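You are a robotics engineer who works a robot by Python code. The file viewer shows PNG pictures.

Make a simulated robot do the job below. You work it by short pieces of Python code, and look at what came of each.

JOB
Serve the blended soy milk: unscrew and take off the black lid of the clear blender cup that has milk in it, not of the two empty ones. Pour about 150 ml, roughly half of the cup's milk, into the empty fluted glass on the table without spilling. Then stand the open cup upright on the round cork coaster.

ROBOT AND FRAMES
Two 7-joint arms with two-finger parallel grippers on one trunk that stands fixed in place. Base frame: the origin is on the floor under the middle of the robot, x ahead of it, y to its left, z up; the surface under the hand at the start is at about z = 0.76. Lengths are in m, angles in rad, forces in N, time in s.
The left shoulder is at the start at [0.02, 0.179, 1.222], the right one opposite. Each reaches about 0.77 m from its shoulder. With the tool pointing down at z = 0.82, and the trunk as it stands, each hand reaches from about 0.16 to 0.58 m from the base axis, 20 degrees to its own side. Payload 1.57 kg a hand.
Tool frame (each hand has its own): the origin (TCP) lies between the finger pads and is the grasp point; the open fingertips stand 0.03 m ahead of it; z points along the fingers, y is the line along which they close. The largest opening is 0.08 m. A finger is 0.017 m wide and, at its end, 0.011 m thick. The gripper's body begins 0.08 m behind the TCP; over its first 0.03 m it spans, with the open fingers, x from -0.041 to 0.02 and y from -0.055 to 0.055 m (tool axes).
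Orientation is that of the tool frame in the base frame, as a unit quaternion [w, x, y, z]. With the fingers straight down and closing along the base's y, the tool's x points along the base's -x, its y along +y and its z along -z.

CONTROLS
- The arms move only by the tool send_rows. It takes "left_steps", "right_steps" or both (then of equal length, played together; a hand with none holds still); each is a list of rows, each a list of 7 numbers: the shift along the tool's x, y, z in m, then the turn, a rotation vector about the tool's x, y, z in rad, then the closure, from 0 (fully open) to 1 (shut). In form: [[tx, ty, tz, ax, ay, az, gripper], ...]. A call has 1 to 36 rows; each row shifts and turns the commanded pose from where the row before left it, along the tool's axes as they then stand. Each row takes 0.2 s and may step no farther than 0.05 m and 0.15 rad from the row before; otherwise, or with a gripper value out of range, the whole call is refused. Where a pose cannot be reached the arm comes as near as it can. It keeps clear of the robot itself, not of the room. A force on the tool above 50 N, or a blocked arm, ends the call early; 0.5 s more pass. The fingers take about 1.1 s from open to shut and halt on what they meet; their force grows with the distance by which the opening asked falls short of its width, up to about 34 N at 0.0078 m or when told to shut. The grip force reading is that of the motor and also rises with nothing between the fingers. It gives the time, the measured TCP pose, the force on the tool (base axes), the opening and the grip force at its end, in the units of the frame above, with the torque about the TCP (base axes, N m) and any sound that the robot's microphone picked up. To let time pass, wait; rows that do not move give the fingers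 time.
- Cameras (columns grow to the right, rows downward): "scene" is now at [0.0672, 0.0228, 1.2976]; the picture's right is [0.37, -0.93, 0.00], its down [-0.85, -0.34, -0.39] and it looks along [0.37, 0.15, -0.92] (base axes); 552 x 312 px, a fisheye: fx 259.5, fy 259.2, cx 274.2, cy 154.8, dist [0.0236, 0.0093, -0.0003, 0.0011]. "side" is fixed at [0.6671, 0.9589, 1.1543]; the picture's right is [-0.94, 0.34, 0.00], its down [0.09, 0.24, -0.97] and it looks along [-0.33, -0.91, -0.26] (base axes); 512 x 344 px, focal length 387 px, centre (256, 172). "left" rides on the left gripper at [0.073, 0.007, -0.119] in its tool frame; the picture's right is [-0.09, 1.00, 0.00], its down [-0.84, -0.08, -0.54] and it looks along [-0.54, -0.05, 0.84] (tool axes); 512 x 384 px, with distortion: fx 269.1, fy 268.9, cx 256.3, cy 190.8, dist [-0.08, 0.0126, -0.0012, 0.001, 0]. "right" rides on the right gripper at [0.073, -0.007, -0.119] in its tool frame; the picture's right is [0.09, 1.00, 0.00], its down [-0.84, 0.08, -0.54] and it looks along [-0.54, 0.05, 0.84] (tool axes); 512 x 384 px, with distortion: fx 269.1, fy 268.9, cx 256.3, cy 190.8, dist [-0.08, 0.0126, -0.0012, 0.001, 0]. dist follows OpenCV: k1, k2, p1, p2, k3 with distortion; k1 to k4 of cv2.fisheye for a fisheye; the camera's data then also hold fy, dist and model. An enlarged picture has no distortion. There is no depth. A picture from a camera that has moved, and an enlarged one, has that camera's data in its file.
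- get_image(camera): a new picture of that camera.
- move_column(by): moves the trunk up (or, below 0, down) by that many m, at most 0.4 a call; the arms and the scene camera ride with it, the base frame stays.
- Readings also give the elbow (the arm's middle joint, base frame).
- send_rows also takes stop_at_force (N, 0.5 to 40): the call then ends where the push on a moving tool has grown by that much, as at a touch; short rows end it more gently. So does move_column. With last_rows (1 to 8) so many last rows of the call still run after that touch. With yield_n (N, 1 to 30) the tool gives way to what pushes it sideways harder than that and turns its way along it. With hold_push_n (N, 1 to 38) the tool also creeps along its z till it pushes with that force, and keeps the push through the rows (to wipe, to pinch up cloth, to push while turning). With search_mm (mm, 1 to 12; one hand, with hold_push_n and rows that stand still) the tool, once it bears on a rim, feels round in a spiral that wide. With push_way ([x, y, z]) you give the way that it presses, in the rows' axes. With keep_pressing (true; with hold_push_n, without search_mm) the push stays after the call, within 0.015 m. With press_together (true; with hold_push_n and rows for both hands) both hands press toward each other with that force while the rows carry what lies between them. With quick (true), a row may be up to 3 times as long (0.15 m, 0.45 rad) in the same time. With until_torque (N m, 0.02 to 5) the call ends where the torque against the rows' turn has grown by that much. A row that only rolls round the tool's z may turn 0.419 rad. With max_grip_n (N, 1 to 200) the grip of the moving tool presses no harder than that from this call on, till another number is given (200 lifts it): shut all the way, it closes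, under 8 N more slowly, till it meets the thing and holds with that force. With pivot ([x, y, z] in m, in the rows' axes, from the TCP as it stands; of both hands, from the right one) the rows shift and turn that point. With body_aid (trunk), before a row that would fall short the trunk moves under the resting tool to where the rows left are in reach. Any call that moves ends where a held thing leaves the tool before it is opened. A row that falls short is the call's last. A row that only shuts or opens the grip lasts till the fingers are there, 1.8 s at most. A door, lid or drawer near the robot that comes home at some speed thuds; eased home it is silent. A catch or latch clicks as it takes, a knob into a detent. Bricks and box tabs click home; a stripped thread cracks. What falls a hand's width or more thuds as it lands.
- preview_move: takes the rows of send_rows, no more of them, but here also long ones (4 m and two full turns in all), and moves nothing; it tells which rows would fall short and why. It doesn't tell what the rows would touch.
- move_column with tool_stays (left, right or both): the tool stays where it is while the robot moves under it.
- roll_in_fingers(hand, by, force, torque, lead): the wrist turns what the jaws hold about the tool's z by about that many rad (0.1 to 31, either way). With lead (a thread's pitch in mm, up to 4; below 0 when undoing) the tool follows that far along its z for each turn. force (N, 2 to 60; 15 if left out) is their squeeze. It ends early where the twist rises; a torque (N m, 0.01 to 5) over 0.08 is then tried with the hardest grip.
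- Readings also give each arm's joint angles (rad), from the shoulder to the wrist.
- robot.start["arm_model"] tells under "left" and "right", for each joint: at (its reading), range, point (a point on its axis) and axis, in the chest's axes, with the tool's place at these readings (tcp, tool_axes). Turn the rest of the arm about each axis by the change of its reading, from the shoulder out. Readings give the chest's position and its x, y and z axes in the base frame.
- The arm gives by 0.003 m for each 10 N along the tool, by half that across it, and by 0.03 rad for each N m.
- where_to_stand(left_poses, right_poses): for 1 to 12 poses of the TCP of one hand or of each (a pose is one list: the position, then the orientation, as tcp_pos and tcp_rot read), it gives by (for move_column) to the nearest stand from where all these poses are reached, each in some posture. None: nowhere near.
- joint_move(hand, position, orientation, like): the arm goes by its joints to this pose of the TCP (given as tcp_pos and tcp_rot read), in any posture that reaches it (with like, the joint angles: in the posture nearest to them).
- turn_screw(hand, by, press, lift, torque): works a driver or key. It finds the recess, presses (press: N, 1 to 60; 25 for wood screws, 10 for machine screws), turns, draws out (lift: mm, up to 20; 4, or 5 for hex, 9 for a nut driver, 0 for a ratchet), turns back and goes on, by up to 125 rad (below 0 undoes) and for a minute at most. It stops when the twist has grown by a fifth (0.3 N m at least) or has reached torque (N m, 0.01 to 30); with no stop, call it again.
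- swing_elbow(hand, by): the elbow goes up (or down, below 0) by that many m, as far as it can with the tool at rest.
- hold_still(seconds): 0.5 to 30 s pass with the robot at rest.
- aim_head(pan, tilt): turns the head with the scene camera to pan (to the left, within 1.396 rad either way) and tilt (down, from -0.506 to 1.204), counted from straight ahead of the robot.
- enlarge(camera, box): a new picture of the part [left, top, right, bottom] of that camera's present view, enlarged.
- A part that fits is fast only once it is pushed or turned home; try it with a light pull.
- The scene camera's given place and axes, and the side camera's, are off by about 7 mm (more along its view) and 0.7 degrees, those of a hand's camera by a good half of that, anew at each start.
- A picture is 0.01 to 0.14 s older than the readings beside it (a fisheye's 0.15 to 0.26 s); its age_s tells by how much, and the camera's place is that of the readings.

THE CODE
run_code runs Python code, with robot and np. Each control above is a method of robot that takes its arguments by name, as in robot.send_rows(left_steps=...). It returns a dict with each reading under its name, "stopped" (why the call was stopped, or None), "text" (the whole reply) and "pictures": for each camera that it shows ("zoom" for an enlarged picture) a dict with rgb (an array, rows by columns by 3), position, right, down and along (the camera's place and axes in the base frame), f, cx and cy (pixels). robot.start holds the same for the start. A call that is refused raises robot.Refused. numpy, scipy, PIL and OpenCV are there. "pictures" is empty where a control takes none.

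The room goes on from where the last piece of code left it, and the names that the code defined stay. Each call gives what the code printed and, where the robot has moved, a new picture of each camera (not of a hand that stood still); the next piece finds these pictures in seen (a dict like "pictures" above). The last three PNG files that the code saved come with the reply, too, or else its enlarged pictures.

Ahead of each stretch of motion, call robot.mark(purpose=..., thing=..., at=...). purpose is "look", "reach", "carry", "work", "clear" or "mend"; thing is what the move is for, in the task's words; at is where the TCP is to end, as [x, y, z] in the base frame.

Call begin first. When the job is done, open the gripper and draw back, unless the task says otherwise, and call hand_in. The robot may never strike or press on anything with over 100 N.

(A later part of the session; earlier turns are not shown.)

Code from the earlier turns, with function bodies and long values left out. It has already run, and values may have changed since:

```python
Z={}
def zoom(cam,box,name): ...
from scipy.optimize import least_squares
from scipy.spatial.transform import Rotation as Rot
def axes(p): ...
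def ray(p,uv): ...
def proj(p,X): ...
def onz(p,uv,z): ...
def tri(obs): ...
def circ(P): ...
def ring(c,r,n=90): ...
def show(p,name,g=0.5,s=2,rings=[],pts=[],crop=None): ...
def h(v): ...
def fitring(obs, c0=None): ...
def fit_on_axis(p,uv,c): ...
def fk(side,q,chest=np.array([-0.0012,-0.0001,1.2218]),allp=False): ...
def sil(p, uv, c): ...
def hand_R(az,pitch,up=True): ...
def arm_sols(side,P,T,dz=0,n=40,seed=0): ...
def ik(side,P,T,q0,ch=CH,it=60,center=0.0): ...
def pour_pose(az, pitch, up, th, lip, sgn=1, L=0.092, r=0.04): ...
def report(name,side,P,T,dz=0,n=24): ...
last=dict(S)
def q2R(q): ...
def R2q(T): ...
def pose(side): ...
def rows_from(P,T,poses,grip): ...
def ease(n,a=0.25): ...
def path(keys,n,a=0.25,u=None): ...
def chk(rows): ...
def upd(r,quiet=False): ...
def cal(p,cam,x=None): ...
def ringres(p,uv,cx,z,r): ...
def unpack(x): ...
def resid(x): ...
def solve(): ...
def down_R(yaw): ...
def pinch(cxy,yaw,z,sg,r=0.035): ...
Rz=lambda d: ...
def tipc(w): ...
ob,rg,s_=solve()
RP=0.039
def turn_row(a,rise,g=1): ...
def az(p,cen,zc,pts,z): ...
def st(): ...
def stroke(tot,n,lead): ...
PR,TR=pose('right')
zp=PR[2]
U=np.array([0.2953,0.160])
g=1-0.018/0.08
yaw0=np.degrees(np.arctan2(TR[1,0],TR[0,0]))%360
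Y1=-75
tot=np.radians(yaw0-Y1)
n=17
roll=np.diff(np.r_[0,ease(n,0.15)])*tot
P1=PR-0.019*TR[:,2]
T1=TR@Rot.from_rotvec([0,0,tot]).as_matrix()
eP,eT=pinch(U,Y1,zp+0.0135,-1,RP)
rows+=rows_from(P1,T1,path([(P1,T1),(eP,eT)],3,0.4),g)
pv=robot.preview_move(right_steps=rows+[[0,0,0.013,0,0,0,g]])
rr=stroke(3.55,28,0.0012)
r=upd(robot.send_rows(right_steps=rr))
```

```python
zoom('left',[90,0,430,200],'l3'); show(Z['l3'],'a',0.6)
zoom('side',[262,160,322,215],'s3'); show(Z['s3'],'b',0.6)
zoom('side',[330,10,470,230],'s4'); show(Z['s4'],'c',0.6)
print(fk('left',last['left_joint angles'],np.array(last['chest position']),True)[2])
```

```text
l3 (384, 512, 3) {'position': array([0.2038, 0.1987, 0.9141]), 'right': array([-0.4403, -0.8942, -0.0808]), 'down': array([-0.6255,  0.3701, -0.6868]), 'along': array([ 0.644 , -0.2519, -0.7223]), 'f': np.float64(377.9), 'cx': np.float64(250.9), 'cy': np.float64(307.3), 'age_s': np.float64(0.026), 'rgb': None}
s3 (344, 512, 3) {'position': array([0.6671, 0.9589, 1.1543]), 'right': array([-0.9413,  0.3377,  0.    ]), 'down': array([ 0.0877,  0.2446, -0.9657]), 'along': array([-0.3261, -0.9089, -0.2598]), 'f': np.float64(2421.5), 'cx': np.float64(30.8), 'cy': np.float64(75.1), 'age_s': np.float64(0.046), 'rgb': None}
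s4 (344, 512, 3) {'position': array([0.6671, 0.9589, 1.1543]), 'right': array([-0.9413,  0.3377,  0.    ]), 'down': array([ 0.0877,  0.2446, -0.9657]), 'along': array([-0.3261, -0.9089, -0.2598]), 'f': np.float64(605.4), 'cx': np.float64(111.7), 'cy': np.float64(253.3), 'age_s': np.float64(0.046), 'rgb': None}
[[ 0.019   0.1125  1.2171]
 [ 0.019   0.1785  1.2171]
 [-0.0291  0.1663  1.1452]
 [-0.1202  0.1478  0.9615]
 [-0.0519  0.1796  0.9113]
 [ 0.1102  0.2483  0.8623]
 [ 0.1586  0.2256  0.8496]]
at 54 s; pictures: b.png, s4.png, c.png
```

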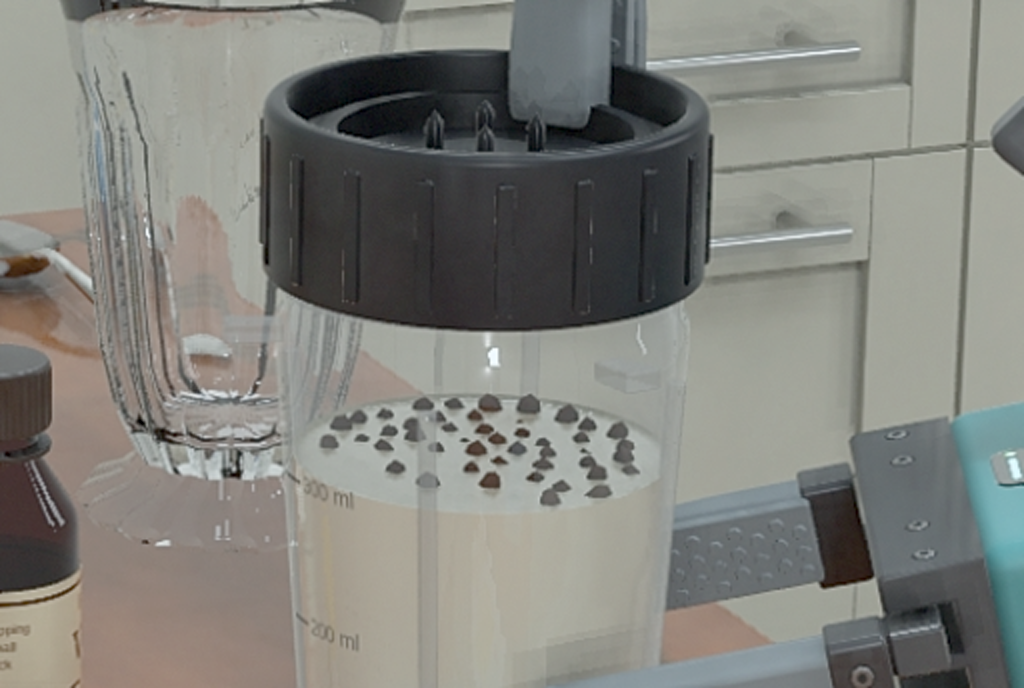

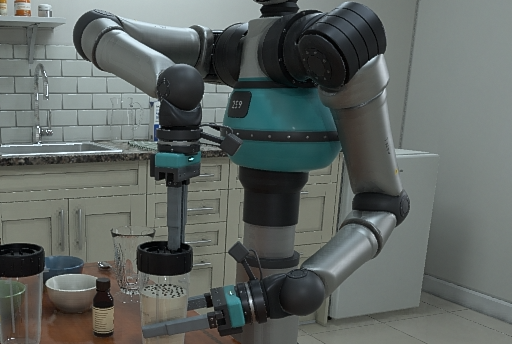

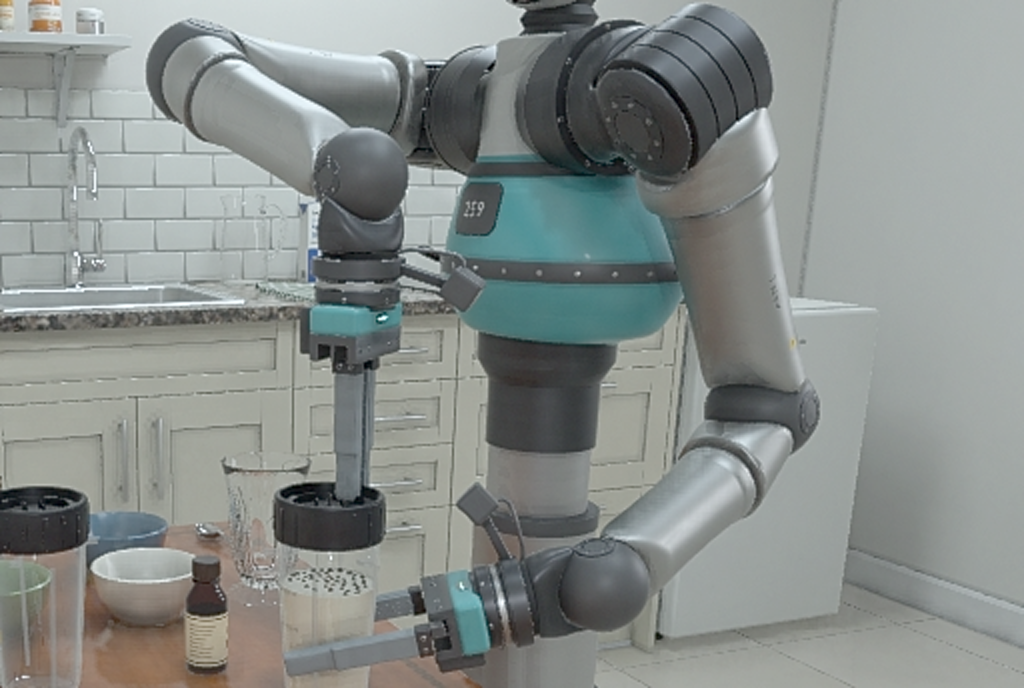

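```python
robot.mark(purpose='work',thing='black lid',at=[0.264,0.136,0.965])
r=upd(robot.send_rows(right_steps=[[0,0,-0.001,0,0,0,1]]*3+[[0,0,-0.0015,0,0,0,1]]*2+[[0,0,-0.0025,0,0,0,1]]*4,stop_at_force=6)); st()
```

```text
clock: 56.5
left_tcp_pos: [0.2955, 0.1605, 0.8135]
left_tcp_rot: [0.134, 0.766, -0.174, 0.604]
left_wrist_force: [-0.4, -1.6, -4.5]
left_wrist_torque: [-0.02, -0.02, 0.03]
left_width: 0.0689
left_finger_force: 33.0
left_joint angles: [-0.593, -0.143, 0.36, 1.901, 1.588, -0.813, 1.414]
left_elbow: [-0.1175, 0.1493, 0.9632]
right_tcp_pos: [0.2645, 0.136, 0.9634]
right_tcp_rot: [0.001, 0.434, 0.901, 0.0]
right_wrist_force: [-0.1, -0.4, -0.2]
right_wrist_torque: [-0.02, 0.01, 0.02]
right_width: 0.0057
right_finger_force: 34.7
right_joint angles: [1.731, -0.119, -1.852, 1.754, -1.463, 1.25, -0.412]
right_elbow: [0.3037, -0.117, 1.2548]
right joints allow a turn about the tool's z of: [3.491, -2.443]
trunk travel left (down, up): [-0.274, 0.296]
chest position: [-0.001, -0.0004, 1.2171]
chest axes: [[1.0, 0.0, -0.0002], [0.0, 1.0, -0.0001], [0.0002, 0.0001, 1.0]]
head pan, tilt: [0.379, 1.166]
pivot [0.295  0.1603 0.9634] yaw 128.6
r2 (384, 512, 3) {'position': array([0.2142, 0.1899, 1.083 ]), 'right': array([0.7209, 0.693 , 0.0007]), 'down': array([ 0.5817, -0.6057,  0.5429]), 'along': array([ 0.3767, -0.3911, -0.8398]), 'f': np.float64(621.9), 'cx': np.float64(113.7), 'cy': np.float64(278.3), 'age_s': np.float64(0.025), 'rgb': None}
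s2 (344, 512, 3) {'position': array([0.6671, 0.9589, 1.1543]), 'right': array([-0.9413,  0.3377,  0.    ]), 'down': array([ 0.0877,  0.2446, -0.9657]), 'along': array([-0.3261, -0.9089, -0.2598]), 'f': np.float64(1401.9), 'cx': np.float64(114.8), 'cy': np.float64(79.7), 'age_s': np.float64(0.075), 'rgb': None}
at 56 s; pictures: scene, right, left, side, a.png, s2.png, c.png
```

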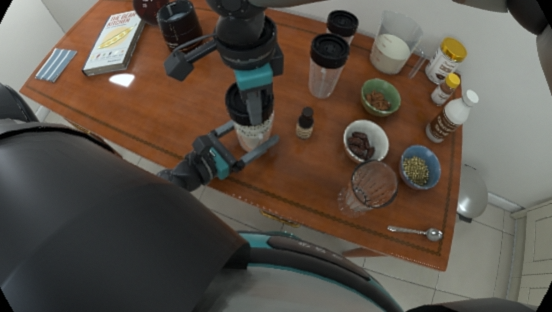

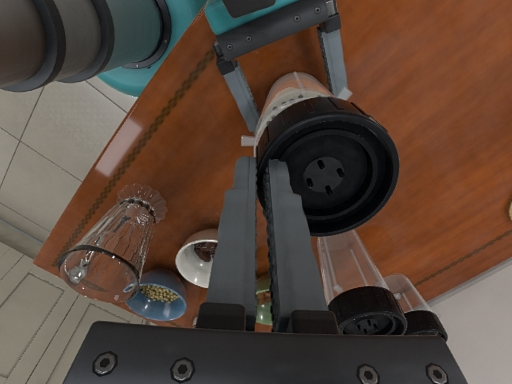

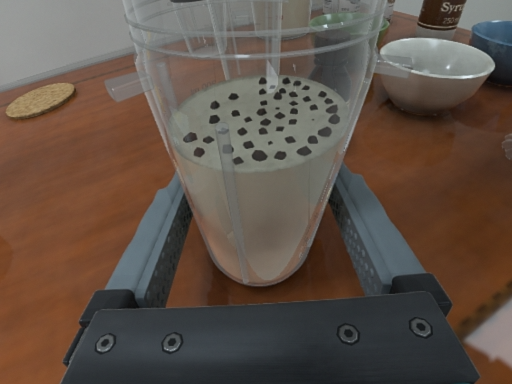

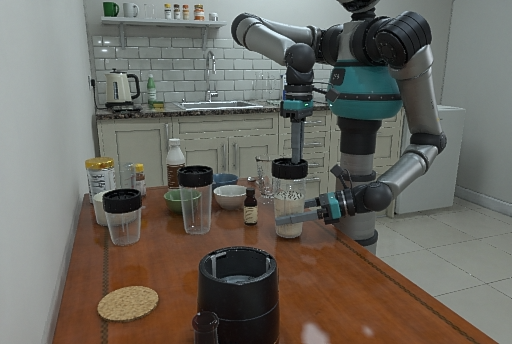

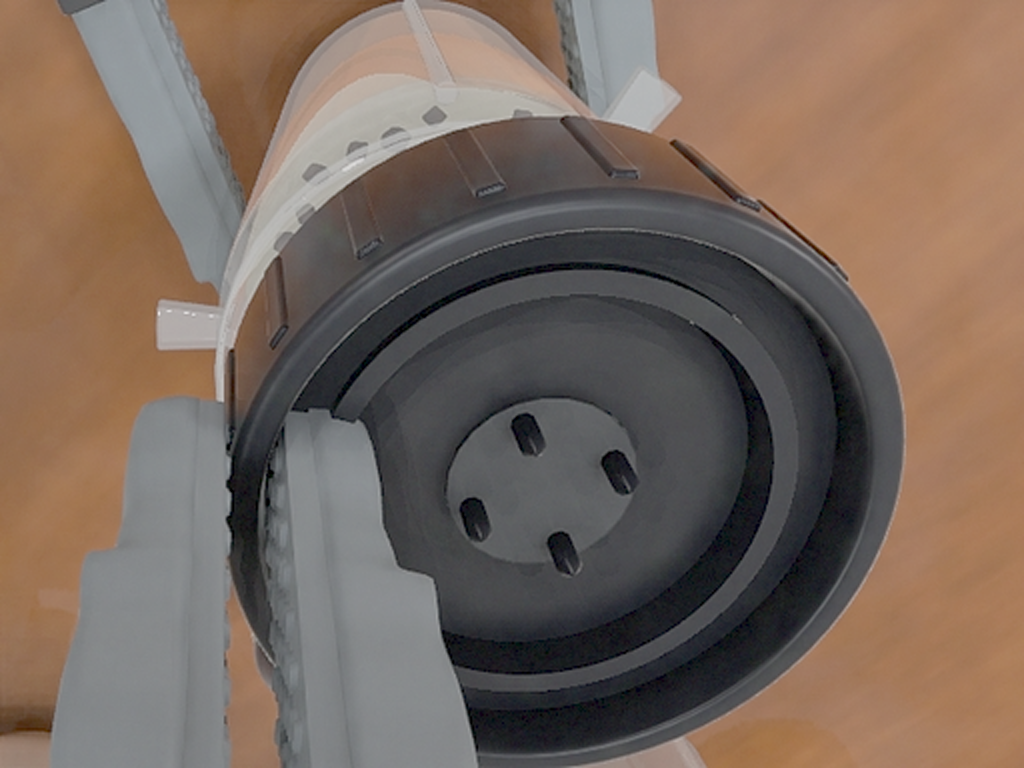

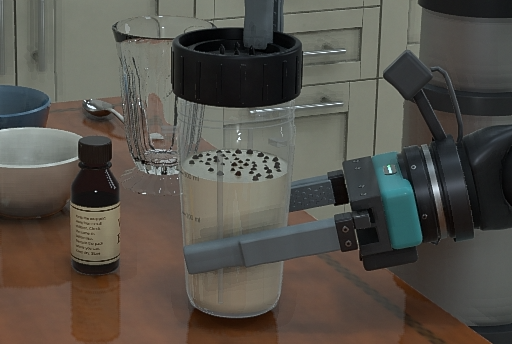

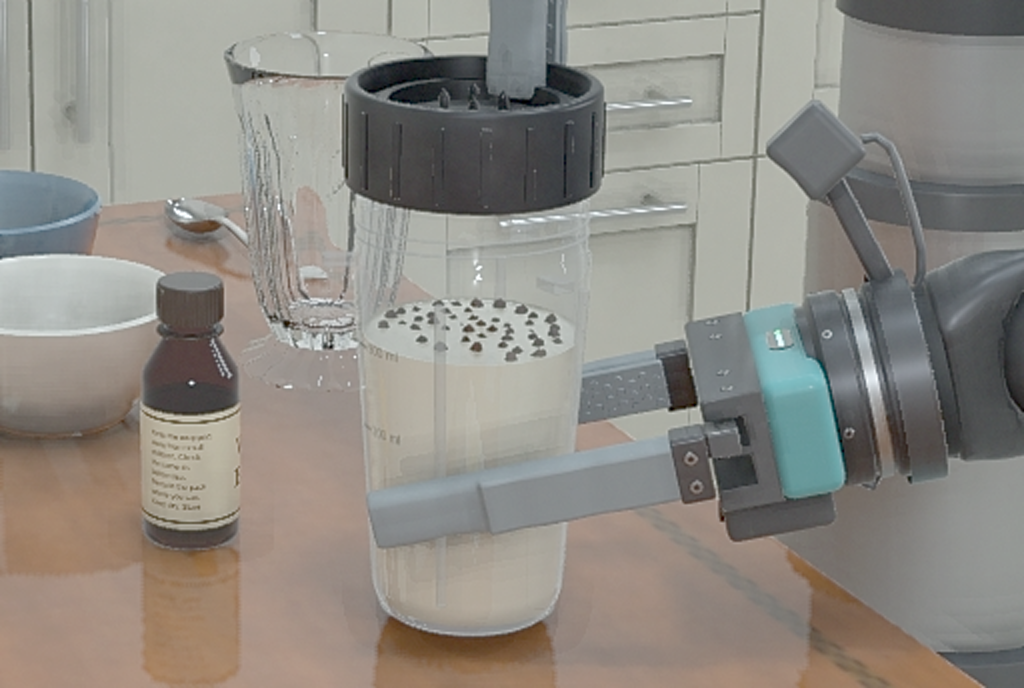

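```python
PR,TR=pose('right'); LID=np.array([0.255,0.040])
eP,eT=pinch(LID,125,0.832,-1,RP)
up=np.array([0,0,1.])
keys=[(PR,TR),(PR+0.022*up,TR),(np.r_[0.65*PR[:2]+0.35*eP[:2],0.997],TR),(np.r_[0.12*PR[:2]+0.88*eP[:2],0.978],eT),(np.r_[eP[:2],0.93],eT),(np.r_[eP[:2],0.88],eT),(eP,eT)]
ps=path(keys,18,0.3); rr=rows_from(PR,TR,ps,1); print(chk(rr))
for p,t in ps:
    l=p+RP*t[:,1]; print(l.round(3),'bottom %.3f'%(p[2]-0.051),'to cup %.3f'%np.linalg.norm(l[:2]-U),'to glass %.3f'%np.linalg.norm(l[:2]-ob['gl']))
pv=robot.preview_move(right_steps=rr+[[0,0,0.025,0,0,0,1]]); print(pv['text'])
```

```text
(18, np.float64(0.0244), np.float64(0.018))
[0.295 0.161 0.967] bottom 0.916 to cup 0.001 to glass 0.257
[0.295 0.162 0.976] bottom 0.925 to cup 0.002 to glass 0.258
[0.295 0.159 0.987] bottom 0.936 to cup 0.001 to glass 0.255
[0.29  0.147 0.995] bottom 0.944 to cup 0.014 to glass 0.242
[0.283 0.126 0.997] bottom 0.946 to cup 0.036 to glass 0.220
[0.275 0.102 0.996] bottom 0.945 to cup 0.061 to glass 0.196
[0.268 0.081 0.993] bottom 0.942 to cup 0.083 to glass 0.174
[0.263 0.064 0.986] bottom 0.935 to cup 0.101 to glass 0.156
[0.259 0.051 0.974] bottom 0.923 to cup 0.115 to glass 0.143
[0.256 0.044 0.955] bottom 0.904 to cup 0.122 to glass 0.135
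[0.255 0.04  0.934] bottom 0.883 to cup 0.126 to glass 0.132
[0.255 0.039 0.913] bottom 0.862 to cup 0.127 to glass 0.131
[0.255 0.04  0.893] bottom 0.842 to cup 0.127 to glass 0.131
[0.255 0.04  0.874] bottom 0.823 to cup 0.126 to glass 0.131
[0.255 0.04  0.857] bottom 0.806 to cup 0.126 to glass 0.132
[0.255 0.04  0.844] bottom 0.793 to cup 0.126 to glass 0.132
[0.255 0.04  0.835] bottom 0.784 to cup 0.127 to glass 0.131
[0.255 0.04  0.832] bottom 0.781 to cup 0.127 to glass 0.131
every row is in reach
at 56 s; pictures: scene, side
```

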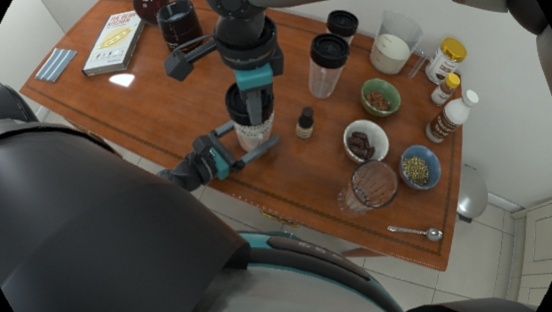

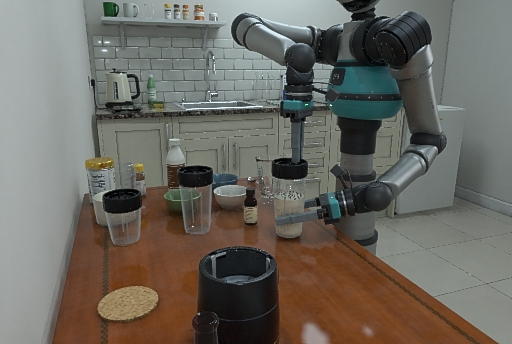

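```python
robot.mark(purpose='carry',thing='black lid',at=[float(eP[0]),float(eP[1]),0.811])
r=upd(robot.send_rows(right_steps=rr))
zoom('side',[255,150,355,245],'s2'); show(Z['s2'],'c',0.6)
zoom('left',[90,0,512,300],'l3')
```

```text
clock: 60.6
left_tcp_pos: [0.2956, 0.1606, 0.8135]
left_tcp_rot: [0.133, 0.767, -0.173, 0.604]
left_wrist_force: [-0.4, 0.7, -4.9]
left_wrist_torque: [-0.03, 0.0, 0.02]
left_width: 0.0689
left_finger_force: 33.4
left_joint angles: [-0.586, -0.143, 0.361, 1.88, 1.6, -0.815, 1.393]
left_elbow: [-0.1157, 0.1479, 0.9649]
right_tcp_pos: [0.2211, 0.0196, 0.8311]
right_tcp_rot: [-0.002, 0.463, 0.887, -0.001]
right_wrist_force: [-0.3, 0.6, -0.5]
right_wrist_torque: [-0.05, 0.08, -0.01]
right_width: 0.0057
right_finger_force: 34.4
right_joint angles: [1.492, 0.129, -2.201, 2.065, -1.981, 1.065, -0.113]
right_elbow: [0.3077, -0.1964, 1.1827]
right joints allow a turn about the tool's z of: [3.84, -3.142]
trunk travel left (down, up): [-0.274, 0.296]
chest position: [0.001, 0.0009, 1.2223]
chest axes: [[1.0, 0.0, -0.0002], [0.0, 1.0, -0.0001], [0.0002, 0.0001, 1.0]]
head pan, tilt: [0.379, 1.166]
s2 (344, 512, 3) {'position': array([0.6671, 0.9589, 1.1543]), 'right': array([-0.9413,  0.3377,  0.    ]), 'down': array([ 0.0877,  0.2446, -0.9657]), 'along': array([-0.3261, -0.9089, -0.2598]), 'f': np.float64(1401.9), 'cx': np.float64(78.6), 'cy': np.float64(79.7), 'age_s': np.float64(0.1), 'rgb': None}
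l3 (384, 512, 3) {'position': array([0.2034, 0.1973, 0.914 ]), 'right': array([-0.4443, -0.8908, -0.0954]), 'down': array([-0.6186,  0.3822, -0.6865]), 'along': array([ 0.648 , -0.246 , -0.7209]), 'f': np.float64(298.7), 'cx': np.float64(198.4), 'cy': np.float64(242.7), 'age_s': np.float64(0.046), 'rgb': None}
at 61 s; pictures: scene, right, side, s2.png, c.png, l3.png
```

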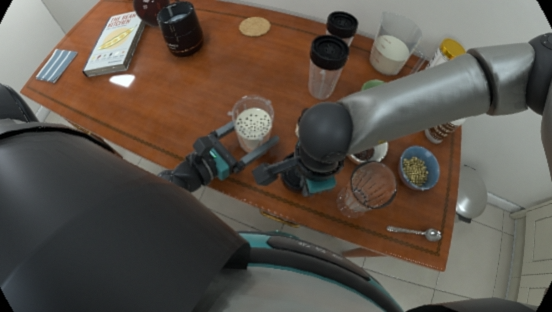

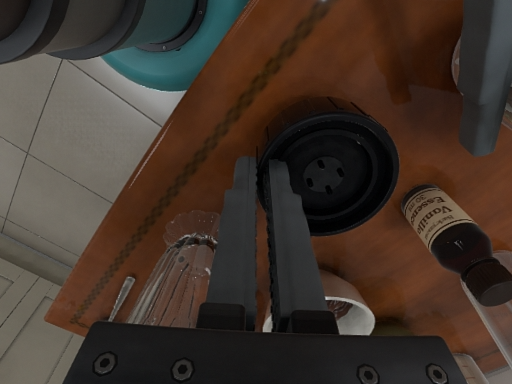

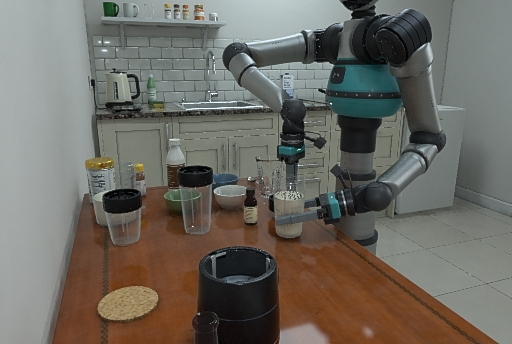

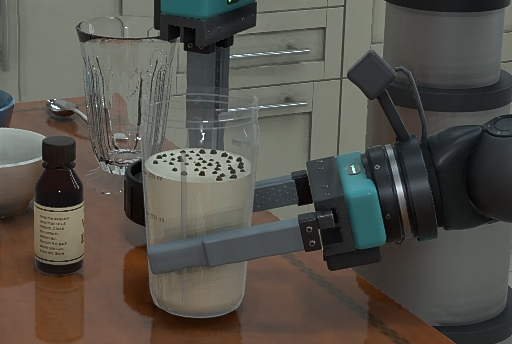

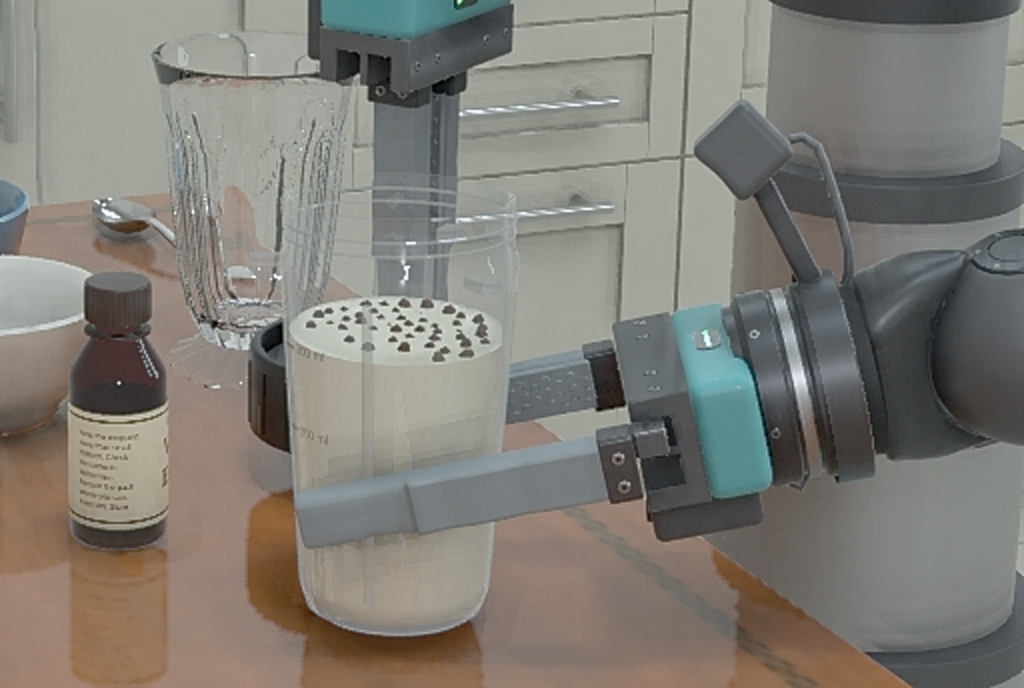

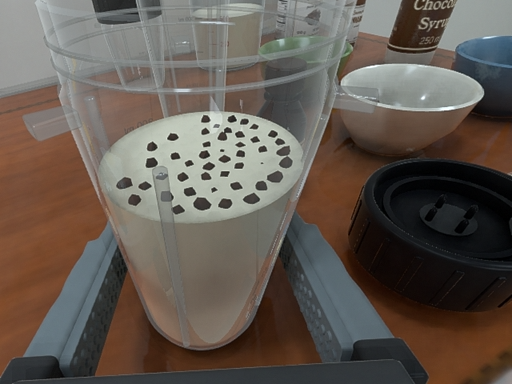

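```python
robot.mark(purpose='carry',thing='black lid',at=[0.222,0.019,0.811])
r=upd(robot.send_rows(right_steps=[[0,0,0.004,0,0,0,1]]*2+[[0,0,0.003,0,0,0,1]]*2+[[0,0,0.0015,0,0,0,1]]*8,stop_at_force=3))
zoom('left',[330,90,512,280],'l3'); show(Z['l3'],'a',0.6)
```

```text
clock: 63.0
left_tcp_pos: [0.2955, 0.1605, 0.8136]
left_tcp_rot: [0.134, 0.766, -0.174, 0.604]
left_wrist_force: [0.2, -0.2, -3.9]
left_wrist_torque: [-0.01, -0.03, 0.0]
left_width: 0.0689
left_finger_force: 33.1
left_joint angles: [-0.585, -0.143, 0.363, 1.874, 1.602, -0.817, 1.388]
left_elbow: [-0.119, 0.1441, 0.9699]
right_tcp_pos: [0.2225, 0.0181, 0.8131]
right_tcp_rot: [-0.001, 0.463, 0.887, 0.0]
right_wrist_force: [0.0, -1.1, 0.4]
right_wrist_torque: [0.01, -0.05, -0.03]
right_width: 0.0057
right_finger_force: 34.3
right_joint angles: [1.454, 0.113, -2.238, 2.018, -2.021, 1.033, -0.112]
right_elbow: [0.3072, -0.188, 1.1738]
right joints allow a turn about the tool's z of: [4.014, -3.142]
trunk travel left (down, up): [-0.277, 0.293]
chest position: [-0.0, 0.0002, 1.2242]
chest axes: [[1.0, 0.0, -0.0001], [0.0, 1.0, -0.0001], [0.0001, 0.0001, 1.0]]
head pan, tilt: [0.379, 1.166]
stopped in row 10 (right hand): the force on the tool changed by as much as was asked; the commanded pose now lies on the row's line, as far along as the tool got
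l3 (384, 512, 3) {'position': array([0.2033, 0.1973, 0.914 ]), 'right': array([-0.4443, -0.8908, -0.0955]), 'down': array([-0.6185,  0.3822, -0.6866]), 'along': array([ 0.6481, -0.2459, -0.7208]), 'f': np.float64(502.2), 'cx': np.float64(-32.8), 'cy': np.float64(202.8), 'age_s': np.float64(0.048), 'rgb': None}
at 63 s; pictures: scene, right, side, l3.png, a.png
```

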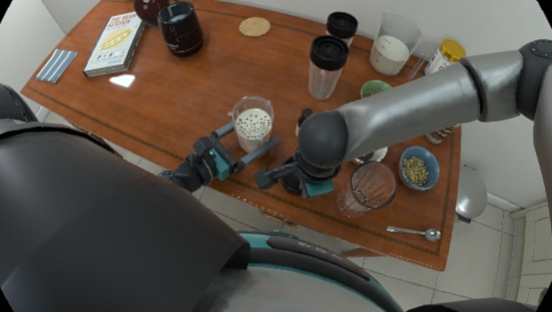

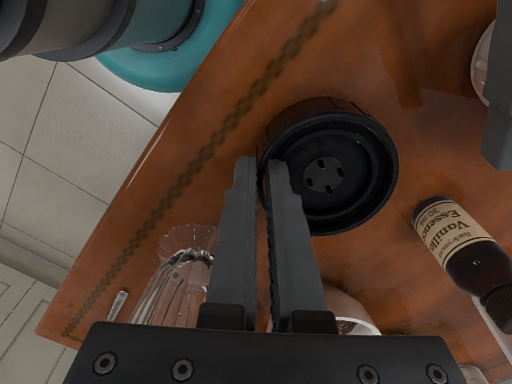

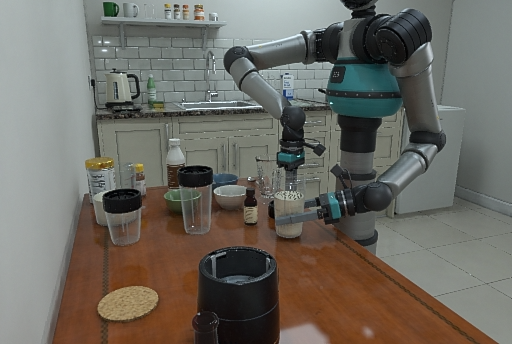

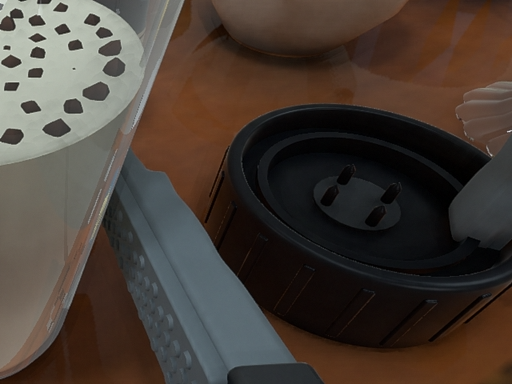

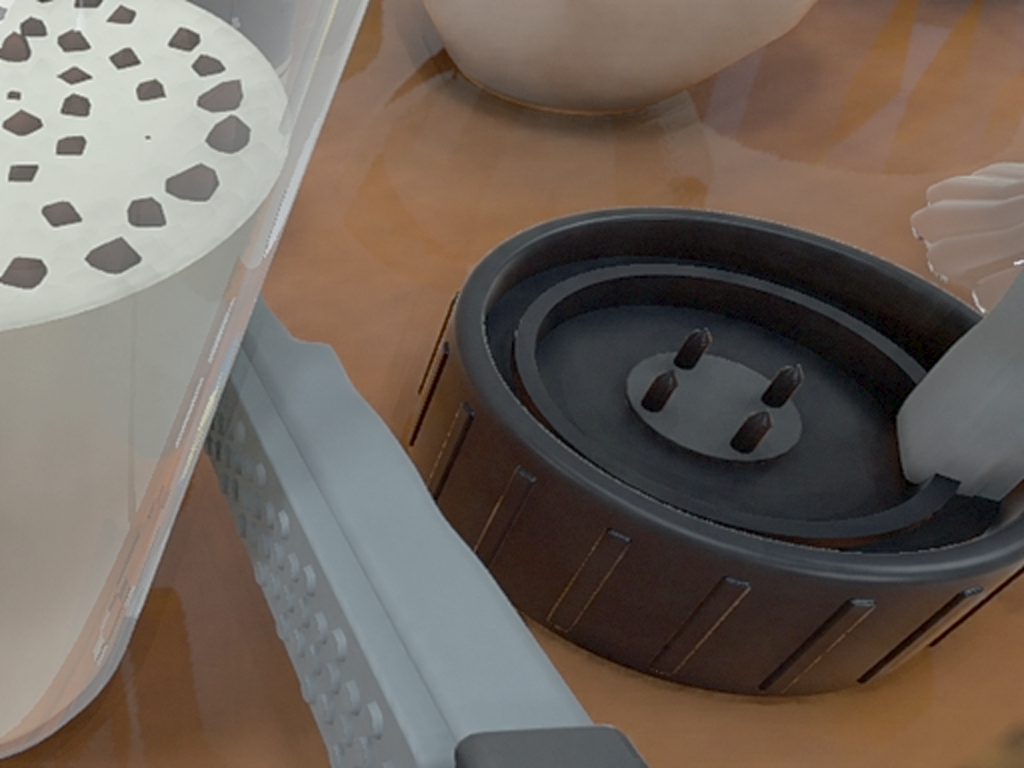

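```python
PR,TR=pose('right')
park=np.array([0.22,-0.27,1.03])
keys=[(PR,TR),(PR+[0,0,0.05],TR),(PR+[0.003,-0.004,0.12],down_R(132)),(np.array([0.24,-0.04,1.0]),down_R(155)),(np.array([0.24,-0.16,1.03]),down_R(195)),(park,down_R(232))]
ps=path(keys,21,0.25); gs=np.r_[[0.78]*5,np.linspace(0.7,0,10),[0]*6]
rr=[[0,0,0,0,0,0,0.78]]+rows_from(PR,TR,ps,gs); print(chk(rr))
print(np.array([p for p,t in ps]).round(3))
pv=robot.preview_move(right_steps=rr); print(pv['text']); assert 'every row is in reach' in pv['text'] and chk(rr)[2]<=0.15
robot.mark(purpose='clear',thing='black lid',at=[float(v) for v in park])
r=upd(robot.send_rows(right_steps=rr))
```

```text
(22, np.float64(0.0357), np.float64(0.125))
[[ 0.222  0.018  0.819]
 [ 0.222  0.018  0.835]
 [ 0.222  0.018  0.86 ]
 [ 0.223  0.018  0.894]
 [ 0.225  0.015  0.929]
 [ 0.229  0.004  0.958]
 [ 0.234 -0.012  0.98 ]
 [ 0.239 -0.033  0.996]
 [ 0.242 -0.054  1.007]
 [ 0.244 -0.076  1.016]
 [ 0.245 -0.097  1.022]
 [ 0.244 -0.119  1.026]
 [ 0.242 -0.14   1.029]
 [ 0.24  -0.162  1.03 ]
 [ 0.237 -0.183  1.031]
 [ 0.233 -0.204  1.031]
 [ 0.229 -0.225  1.031]
 [ 0.226 -0.243  1.031]
 [ 0.223 -0.258  1.03 ]
 [ 0.221 -0.267  1.03 ]
 [ 0.22  -0.27   1.03 ]]
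right hand would fall short: row 15, 16, 17, 18, 19, 20, 21 (row 15: joint 4 at its end (1 is at the shoulder); short by 0.022 m and 0.122 rad; the last pose is in reach with the trunk moved by -0.05 m; with body_aid the robot looks for a place from which the rows are in reach)
Traceback (most recent call last):
  File "code42", line 7, in <module>
    pv=robot.preview_move(right_steps=rr); print(pv['text']); assert 'every row is in reach' in pv['text'] and chk(rr)[2]<=0.15
                                                                     ^^^^^^^^^^^^^^^^^^^^^^^^^^^^^^^^^^^^^^^^^^^^^^^^^^^^^^^^^^
AssertionError
at 63 s; pictures: scene, side
```

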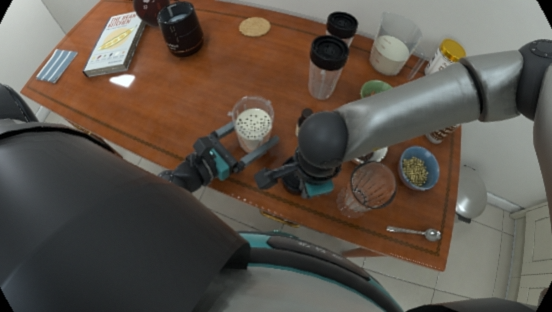

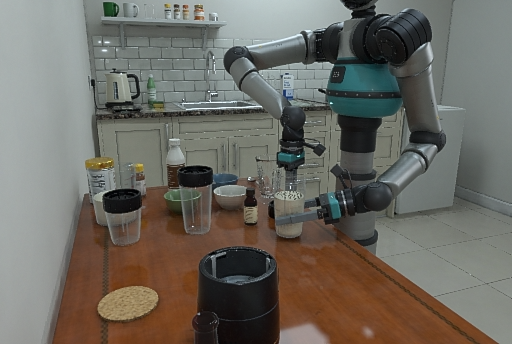

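```python
park=np.array([0.27,-0.33,1.04])
keys=[(PR,TR),(PR+[0,0,0.05],TR),(PR+[0.005,-0.002,0.12],down_R(132)),(np.array([0.27,-0.04,1.0]),down_R(155)),(np.array([0.30,-0.18,1.03]),down_R(200)),(park,down_R(250))]
ps=path(keys,24,0.25); gs=np.r_[[0.78]*5,np.linspace(0.7,0,10),[0]*9]
rr=[[0,0,0,0,0,0,0.78]]+rows_from(PR,TR,ps,gs); print(chk(rr))
print(np.array([p for p,t in ps[:10]]).round(3))
pv=robot.preview_move(right_steps=rr); print(pv['text']); assert 'every row is in reach' in pv['text'] and chk(rr)[2]<=0.15
robot.mark(purpose='clear',thing='black lid',at=[float(v) for v in park])
r=upd(robot.send_rows(right_steps=rr))
zoom('scene',[220,85,290,160],'h5'); show(Z['h5'],'a',0.7)
zoom('side',[255,165,325,245],'s5'); show(Z['s5'],'b',0.7)
zoom('right',[190,130,330,270],'r5'); show(Z['r5'],'c',0.7)
```

```text
(25, np.float64(0.0349), np.float64(0.125))
[[ 0.222  0.018  0.818]
 [ 0.222  0.018  0.832]
 [ 0.222  0.018  0.855]
 [ 0.223  0.019  0.886]
 [ 0.225  0.018  0.921]
 [ 0.233  0.01   0.952]
 [ 0.247 -0.006  0.975]
 [ 0.262 -0.027  0.992]
 [ 0.275 -0.049  1.005]
 [ 0.286 -0.072  1.014]]
right hand would fall short: row 20, 21, 22, 23, 24 (row 20: joint 7 at its end (1 is at the shoulder); short by 0.01 m and 0.07 rad; another posture of the arm reaches the last pose; with body_aid the robot looks for a place from which the rows are in reach)
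Traceback (most recent call last):
  File "code43", line 6, in <module>
    pv=robot.preview_move(right_steps=rr); print(pv['text']); assert 'every row is in reach' in pv['text'] and chk(rr)[2]<=0.15
                                                                     ^^^^^^^^^^^^^^^^^^^^^^^^^^^^^^^^^^^^^^^^^^^^^^^^^^^^^^^^^^
AssertionError
at 63 s; pictures: scene, side
```

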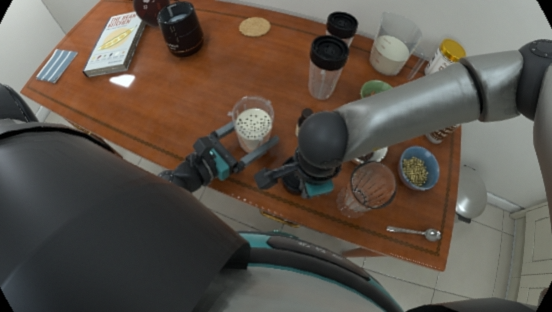

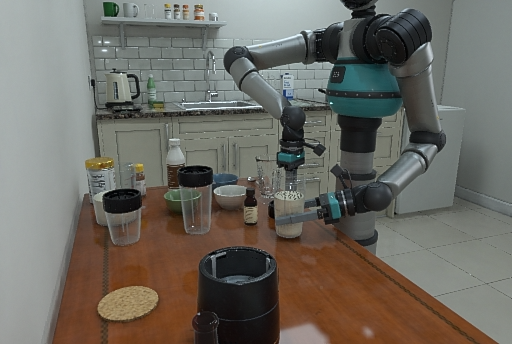

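```python
park=np.array([0.27,-0.31,1.04])
keys=[(PR,TR),(PR+[0,0,0.05],TR),(PR+[0.005,-0.002,0.12],down_R(128)),(np.array([0.27,-0.04,1.0]),down_R(138)),(np.array([0.295,-0.17,1.03]),down_R(158)),(park,down_R(180))]
ps=path(keys,20,0.3); gs=np.r_[[0.78]*5,np.linspace(0.7,0,10),[0]*5]
rr=[[0,0,0,0,0,0,0.78]]+rows_from(PR,TR,ps,gs); print(chk(rr))
print(np.array([p for p,t in ps[:10]]).round(3))
pv=robot.preview_move(right_steps=rr); print(pv['text']); assert 'every row is in reach' in pv['text'] and chk(rr)[2]<=0.15
robot.mark(purpose='clear',thing='black lid',at=[float(v) for v in park])
r=upd(robot.send_rows(right_steps=rr))
zoom('scene',[220,85,290,160],'h5'); show(Z['h5'],'a',0.7)
zoom('side',[255,165,325,245],'s5'); show(Z['s5'],'b',0.7)
zoom('left',[90,0,430,300],'l5'); show(Z['l5'],'c',0.7)
```

```text
(21, np.float64(0.0333), np.float64(0.084))
[[ 0.223  0.018  0.817]
 [ 0.223  0.018  0.829]
 [ 0.223  0.018  0.848]
 [ 0.222  0.019  0.874]
 [ 0.223  0.019  0.904]
 [ 0.228  0.016  0.934]
 [ 0.239  0.004  0.96 ]
 [ 0.254 -0.015  0.982]
 [ 0.269 -0.039  0.999]
 [ 0.281 -0.067  1.012]]
every row is in reach
clock: 67.9
left_tcp_pos: [0.2955, 0.1605, 0.8136]
left_tcp_rot: [0.134, 0.766, -0.174, 0.604]
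left_wrist_force: [0.4, -0.7, -4.9]
left_wrist_torque: [0.02, 0.01, -0.03]
left_width: 0.0689
left_finger_force: 32.8
left_joint angles: [-0.583, -0.143, 0.363, 1.873, 1.604, -0.817, 1.386]
left_elbow: [-0.1184, 0.1477, 0.967]
right_tcp_pos: [0.2692, -0.3087, 1.0408]
right_tcp_rot: [0.002, -0.001, 1.0, 0.0]
right_wrist_force: [-0.6, 1.1, -0.1]
right_wrist_torque: [-0.02, 0.01, -0.03]
right_width: 0.0798
right_finger_force: 0.0
right_joint angles: [2.072, 1.555, -1.965, 2.299, -1.497, 1.642, -2.402]
right_elbow: [0.0507, -0.4683, 1.226]
right joints allow a turn about the tool's z of: [5.411, -0.524]
trunk travel left (down, up): [-0.277, 0.293]
chest position: [-0.0001, 0.0002, 1.2246]
chest axes: [[1.0, 0.0, 0.0], [0.0, 1.0, -0.0001], [0.0, 0.0001, 1.0]]
head pan, tilt: [0.379, 1.166]
h5 (552, 552, 3) {'position': array([0.0673, 0.0229, 1.2997]), 'right': array([ 0.3702, -0.9289,  0.    ]), 'down': array([-0.8538, -0.3403, -0.3939]), 'along': array([ 0.366 ,  0.1458, -0.9191]), 'f': np.float64(1843.4), 'cx': np.float64(418.3), 'cy': np.float64(514.4), 'age_s': np.float64(0.183), 'rgb': None}
s5 (344, 512, 3) {'position': array([0.6671, 0.9589, 1.1543]), 'right': array([-0.9413,  0.3377,  0.    ]), 'down': array([ 0.0877,  0.2446, -0.9657]), 'along': array([-0.3261, -0.9089, -0.2598]), 'f': np.float64(1664.8), 'cx': np.float64(109.8), 'cy': np.float64(30.1), 'age_s': np.float64(0.092), 'rgb': None}
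l5 (384, 512, 3) {'position': array([0.2032, 0.1973, 0.9141]), 'right': array([-0.4443, -0.8908, -0.0956]), 'down': array([-0.6185,  0.3822, -0.6866]), 'along': array([ 0.6481, -0.2459, -0.7208]), 'f': np.float64(323.7), 'cx': np.float64(251.7), 'cy': np.float64(245.9), 'age_s': np.float64(0.038), 'rgb': None}
at 68 s; pictures: scene, right, side, b.png, l5.png, c.png
```

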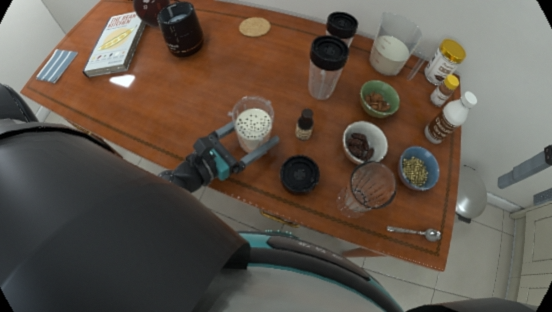

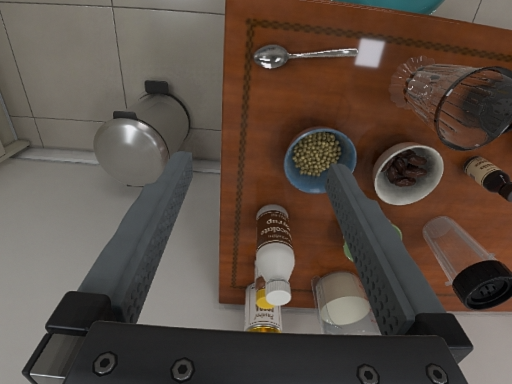

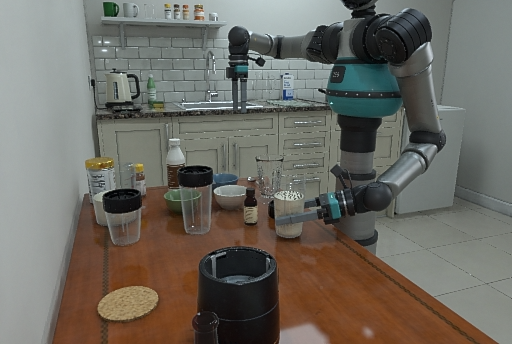

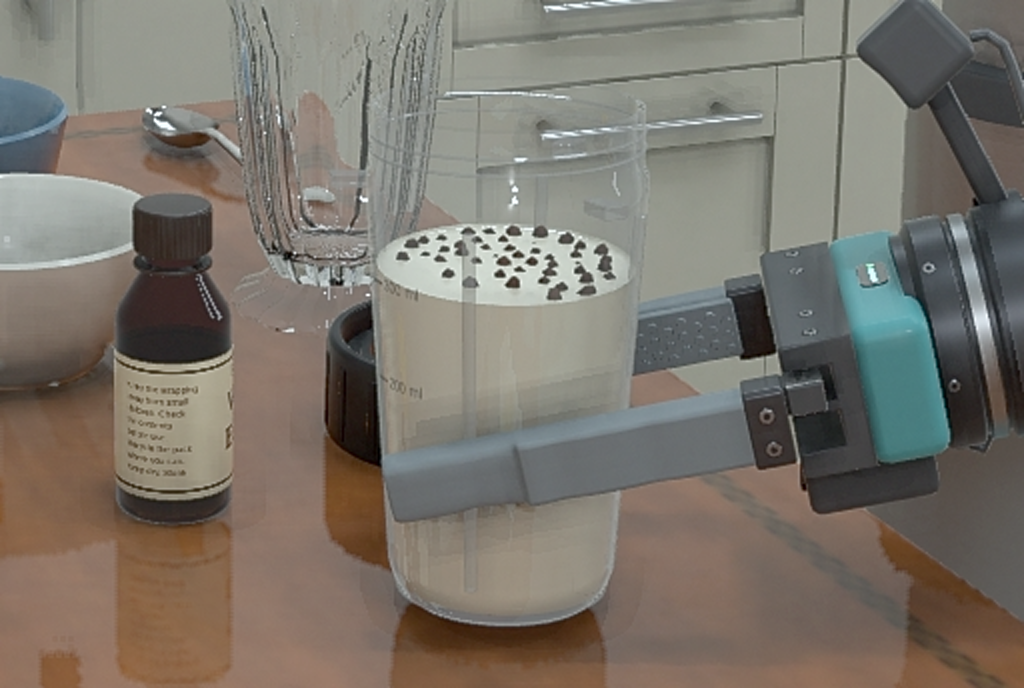

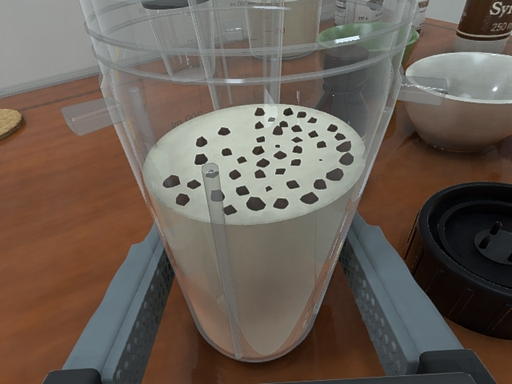

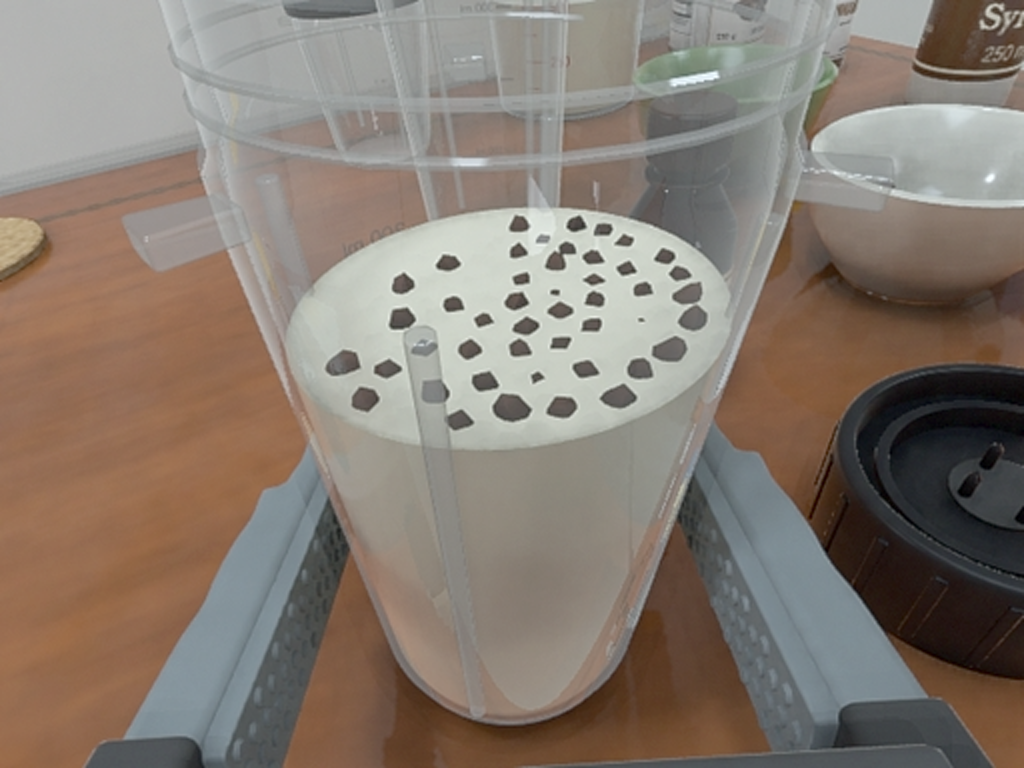

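View /workdir/runs/start0/a.png

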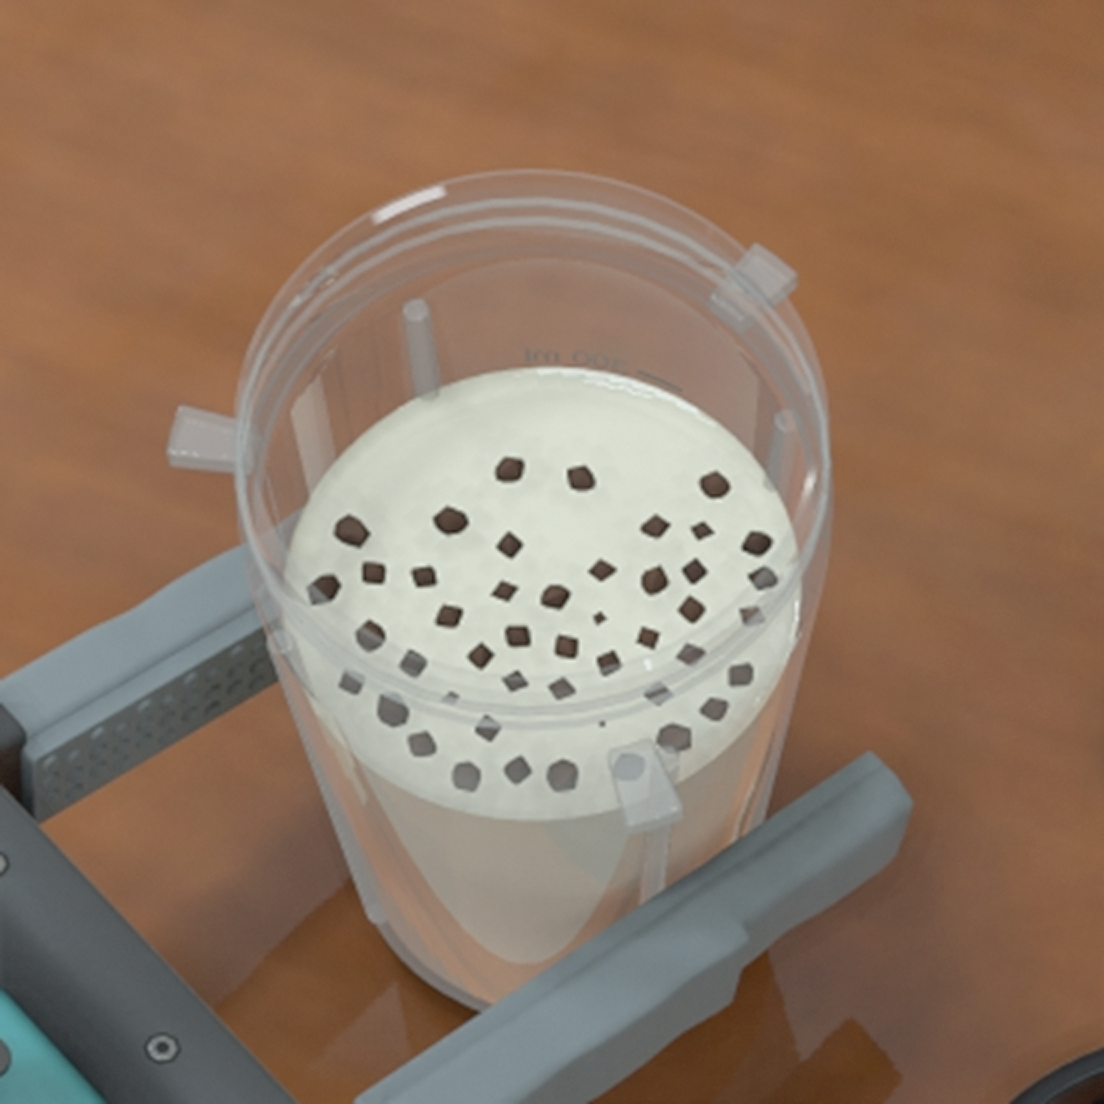

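```python
PL,TL=pose('left')
qs=cal(Z['h5'],'scene'); qd=cal(Z['s5'],'side'); ql=cal(Z['l5'],'left')
print('milk',fitring([(qs,h([(288,580),(340,460),(450,385),(560,367),(690,400),(780,500),(798,600),(760,720),(670,795),(540,820),(410,790),(320,690)])),(qd,h([(378,262),(410,236),(500,224),(590,238),(630,268),(600,296),(510,305),(420,293)]))]))
def fr(obs,x0):
    def res(x): return np.concatenate([ringres(p,uv,x[:2],x[2],x[3]) for p,uv in obs])
    s=least_squares(res,x0,x_scale=0.01); return s.x.round(4),np.std(s.fun).round(5)
print('rim',fr([(qs,h([(238,420),(280,290),(400,197),(530,170),(660,192),(770,275),(828,410)])),(qd,h([(372,108),(440,94),(520,92),(600,98),(643,108)]))],[0.295,0.16,0.905,0.04]))
print('base',fr([(qd,h([(405,595),(450,620),(510,628),(570,618),(600,598)])),(ql,h([(410,680),(460,717),(515,726),(570,710),(610,670)]))],[0.295,0.16,0.765,0.03]))
zoom('right',[385,45,512,165],'r5')
qr=cal(Z['r5'],'right'); show(qr,'c',0.7,rings=[ring([*ob['gl'],0.8925],0.0432),ring([*ob['gl'],0.76],0.037)])
show(qs,'a',0.7,rings=[ring([0.2955,0.16,0.906],0.0395)])
show(qd,'b',0.7,rings=[ring([0.2955,0.16,0.906],0.0395)])
print(PL,TL)
```

```text
milk (array([-0.7495,  1.2731,  1.2175,  1.4966]), 0.00488)
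rim (array([0.2958, 0.1581, 0.8985, 0.0384]), np.float64(0.00132))
base (array([0.2981, 0.1673, 0.7667, 0.0305]), np.float64(0.00096))
r5 (384, 512, 3) {'position': array([ 0.1959, -0.317 ,  1.1597]), 'right': array([-0.0939,  0.9956,  0.0002]), 'down': array([0.8351, 0.0786, 0.5444]), 'along': array([ 0.542 ,  0.0513, -0.8388]), 'f': np.float64(778.2), 'cx': np.float64(-332.0), 'cy': np.float64(459.6), 'age_s': np.float64(0.042), 'rgb': None}
[0.2955 0.1605 0.8136] [[ 0.2097 -0.4285  0.8789]
 [-0.1047 -0.9035 -0.4156]
 [ 0.9722 -0.0049 -0.2343]]
at 68 s; pictures: c.png, a.png, b.png
```

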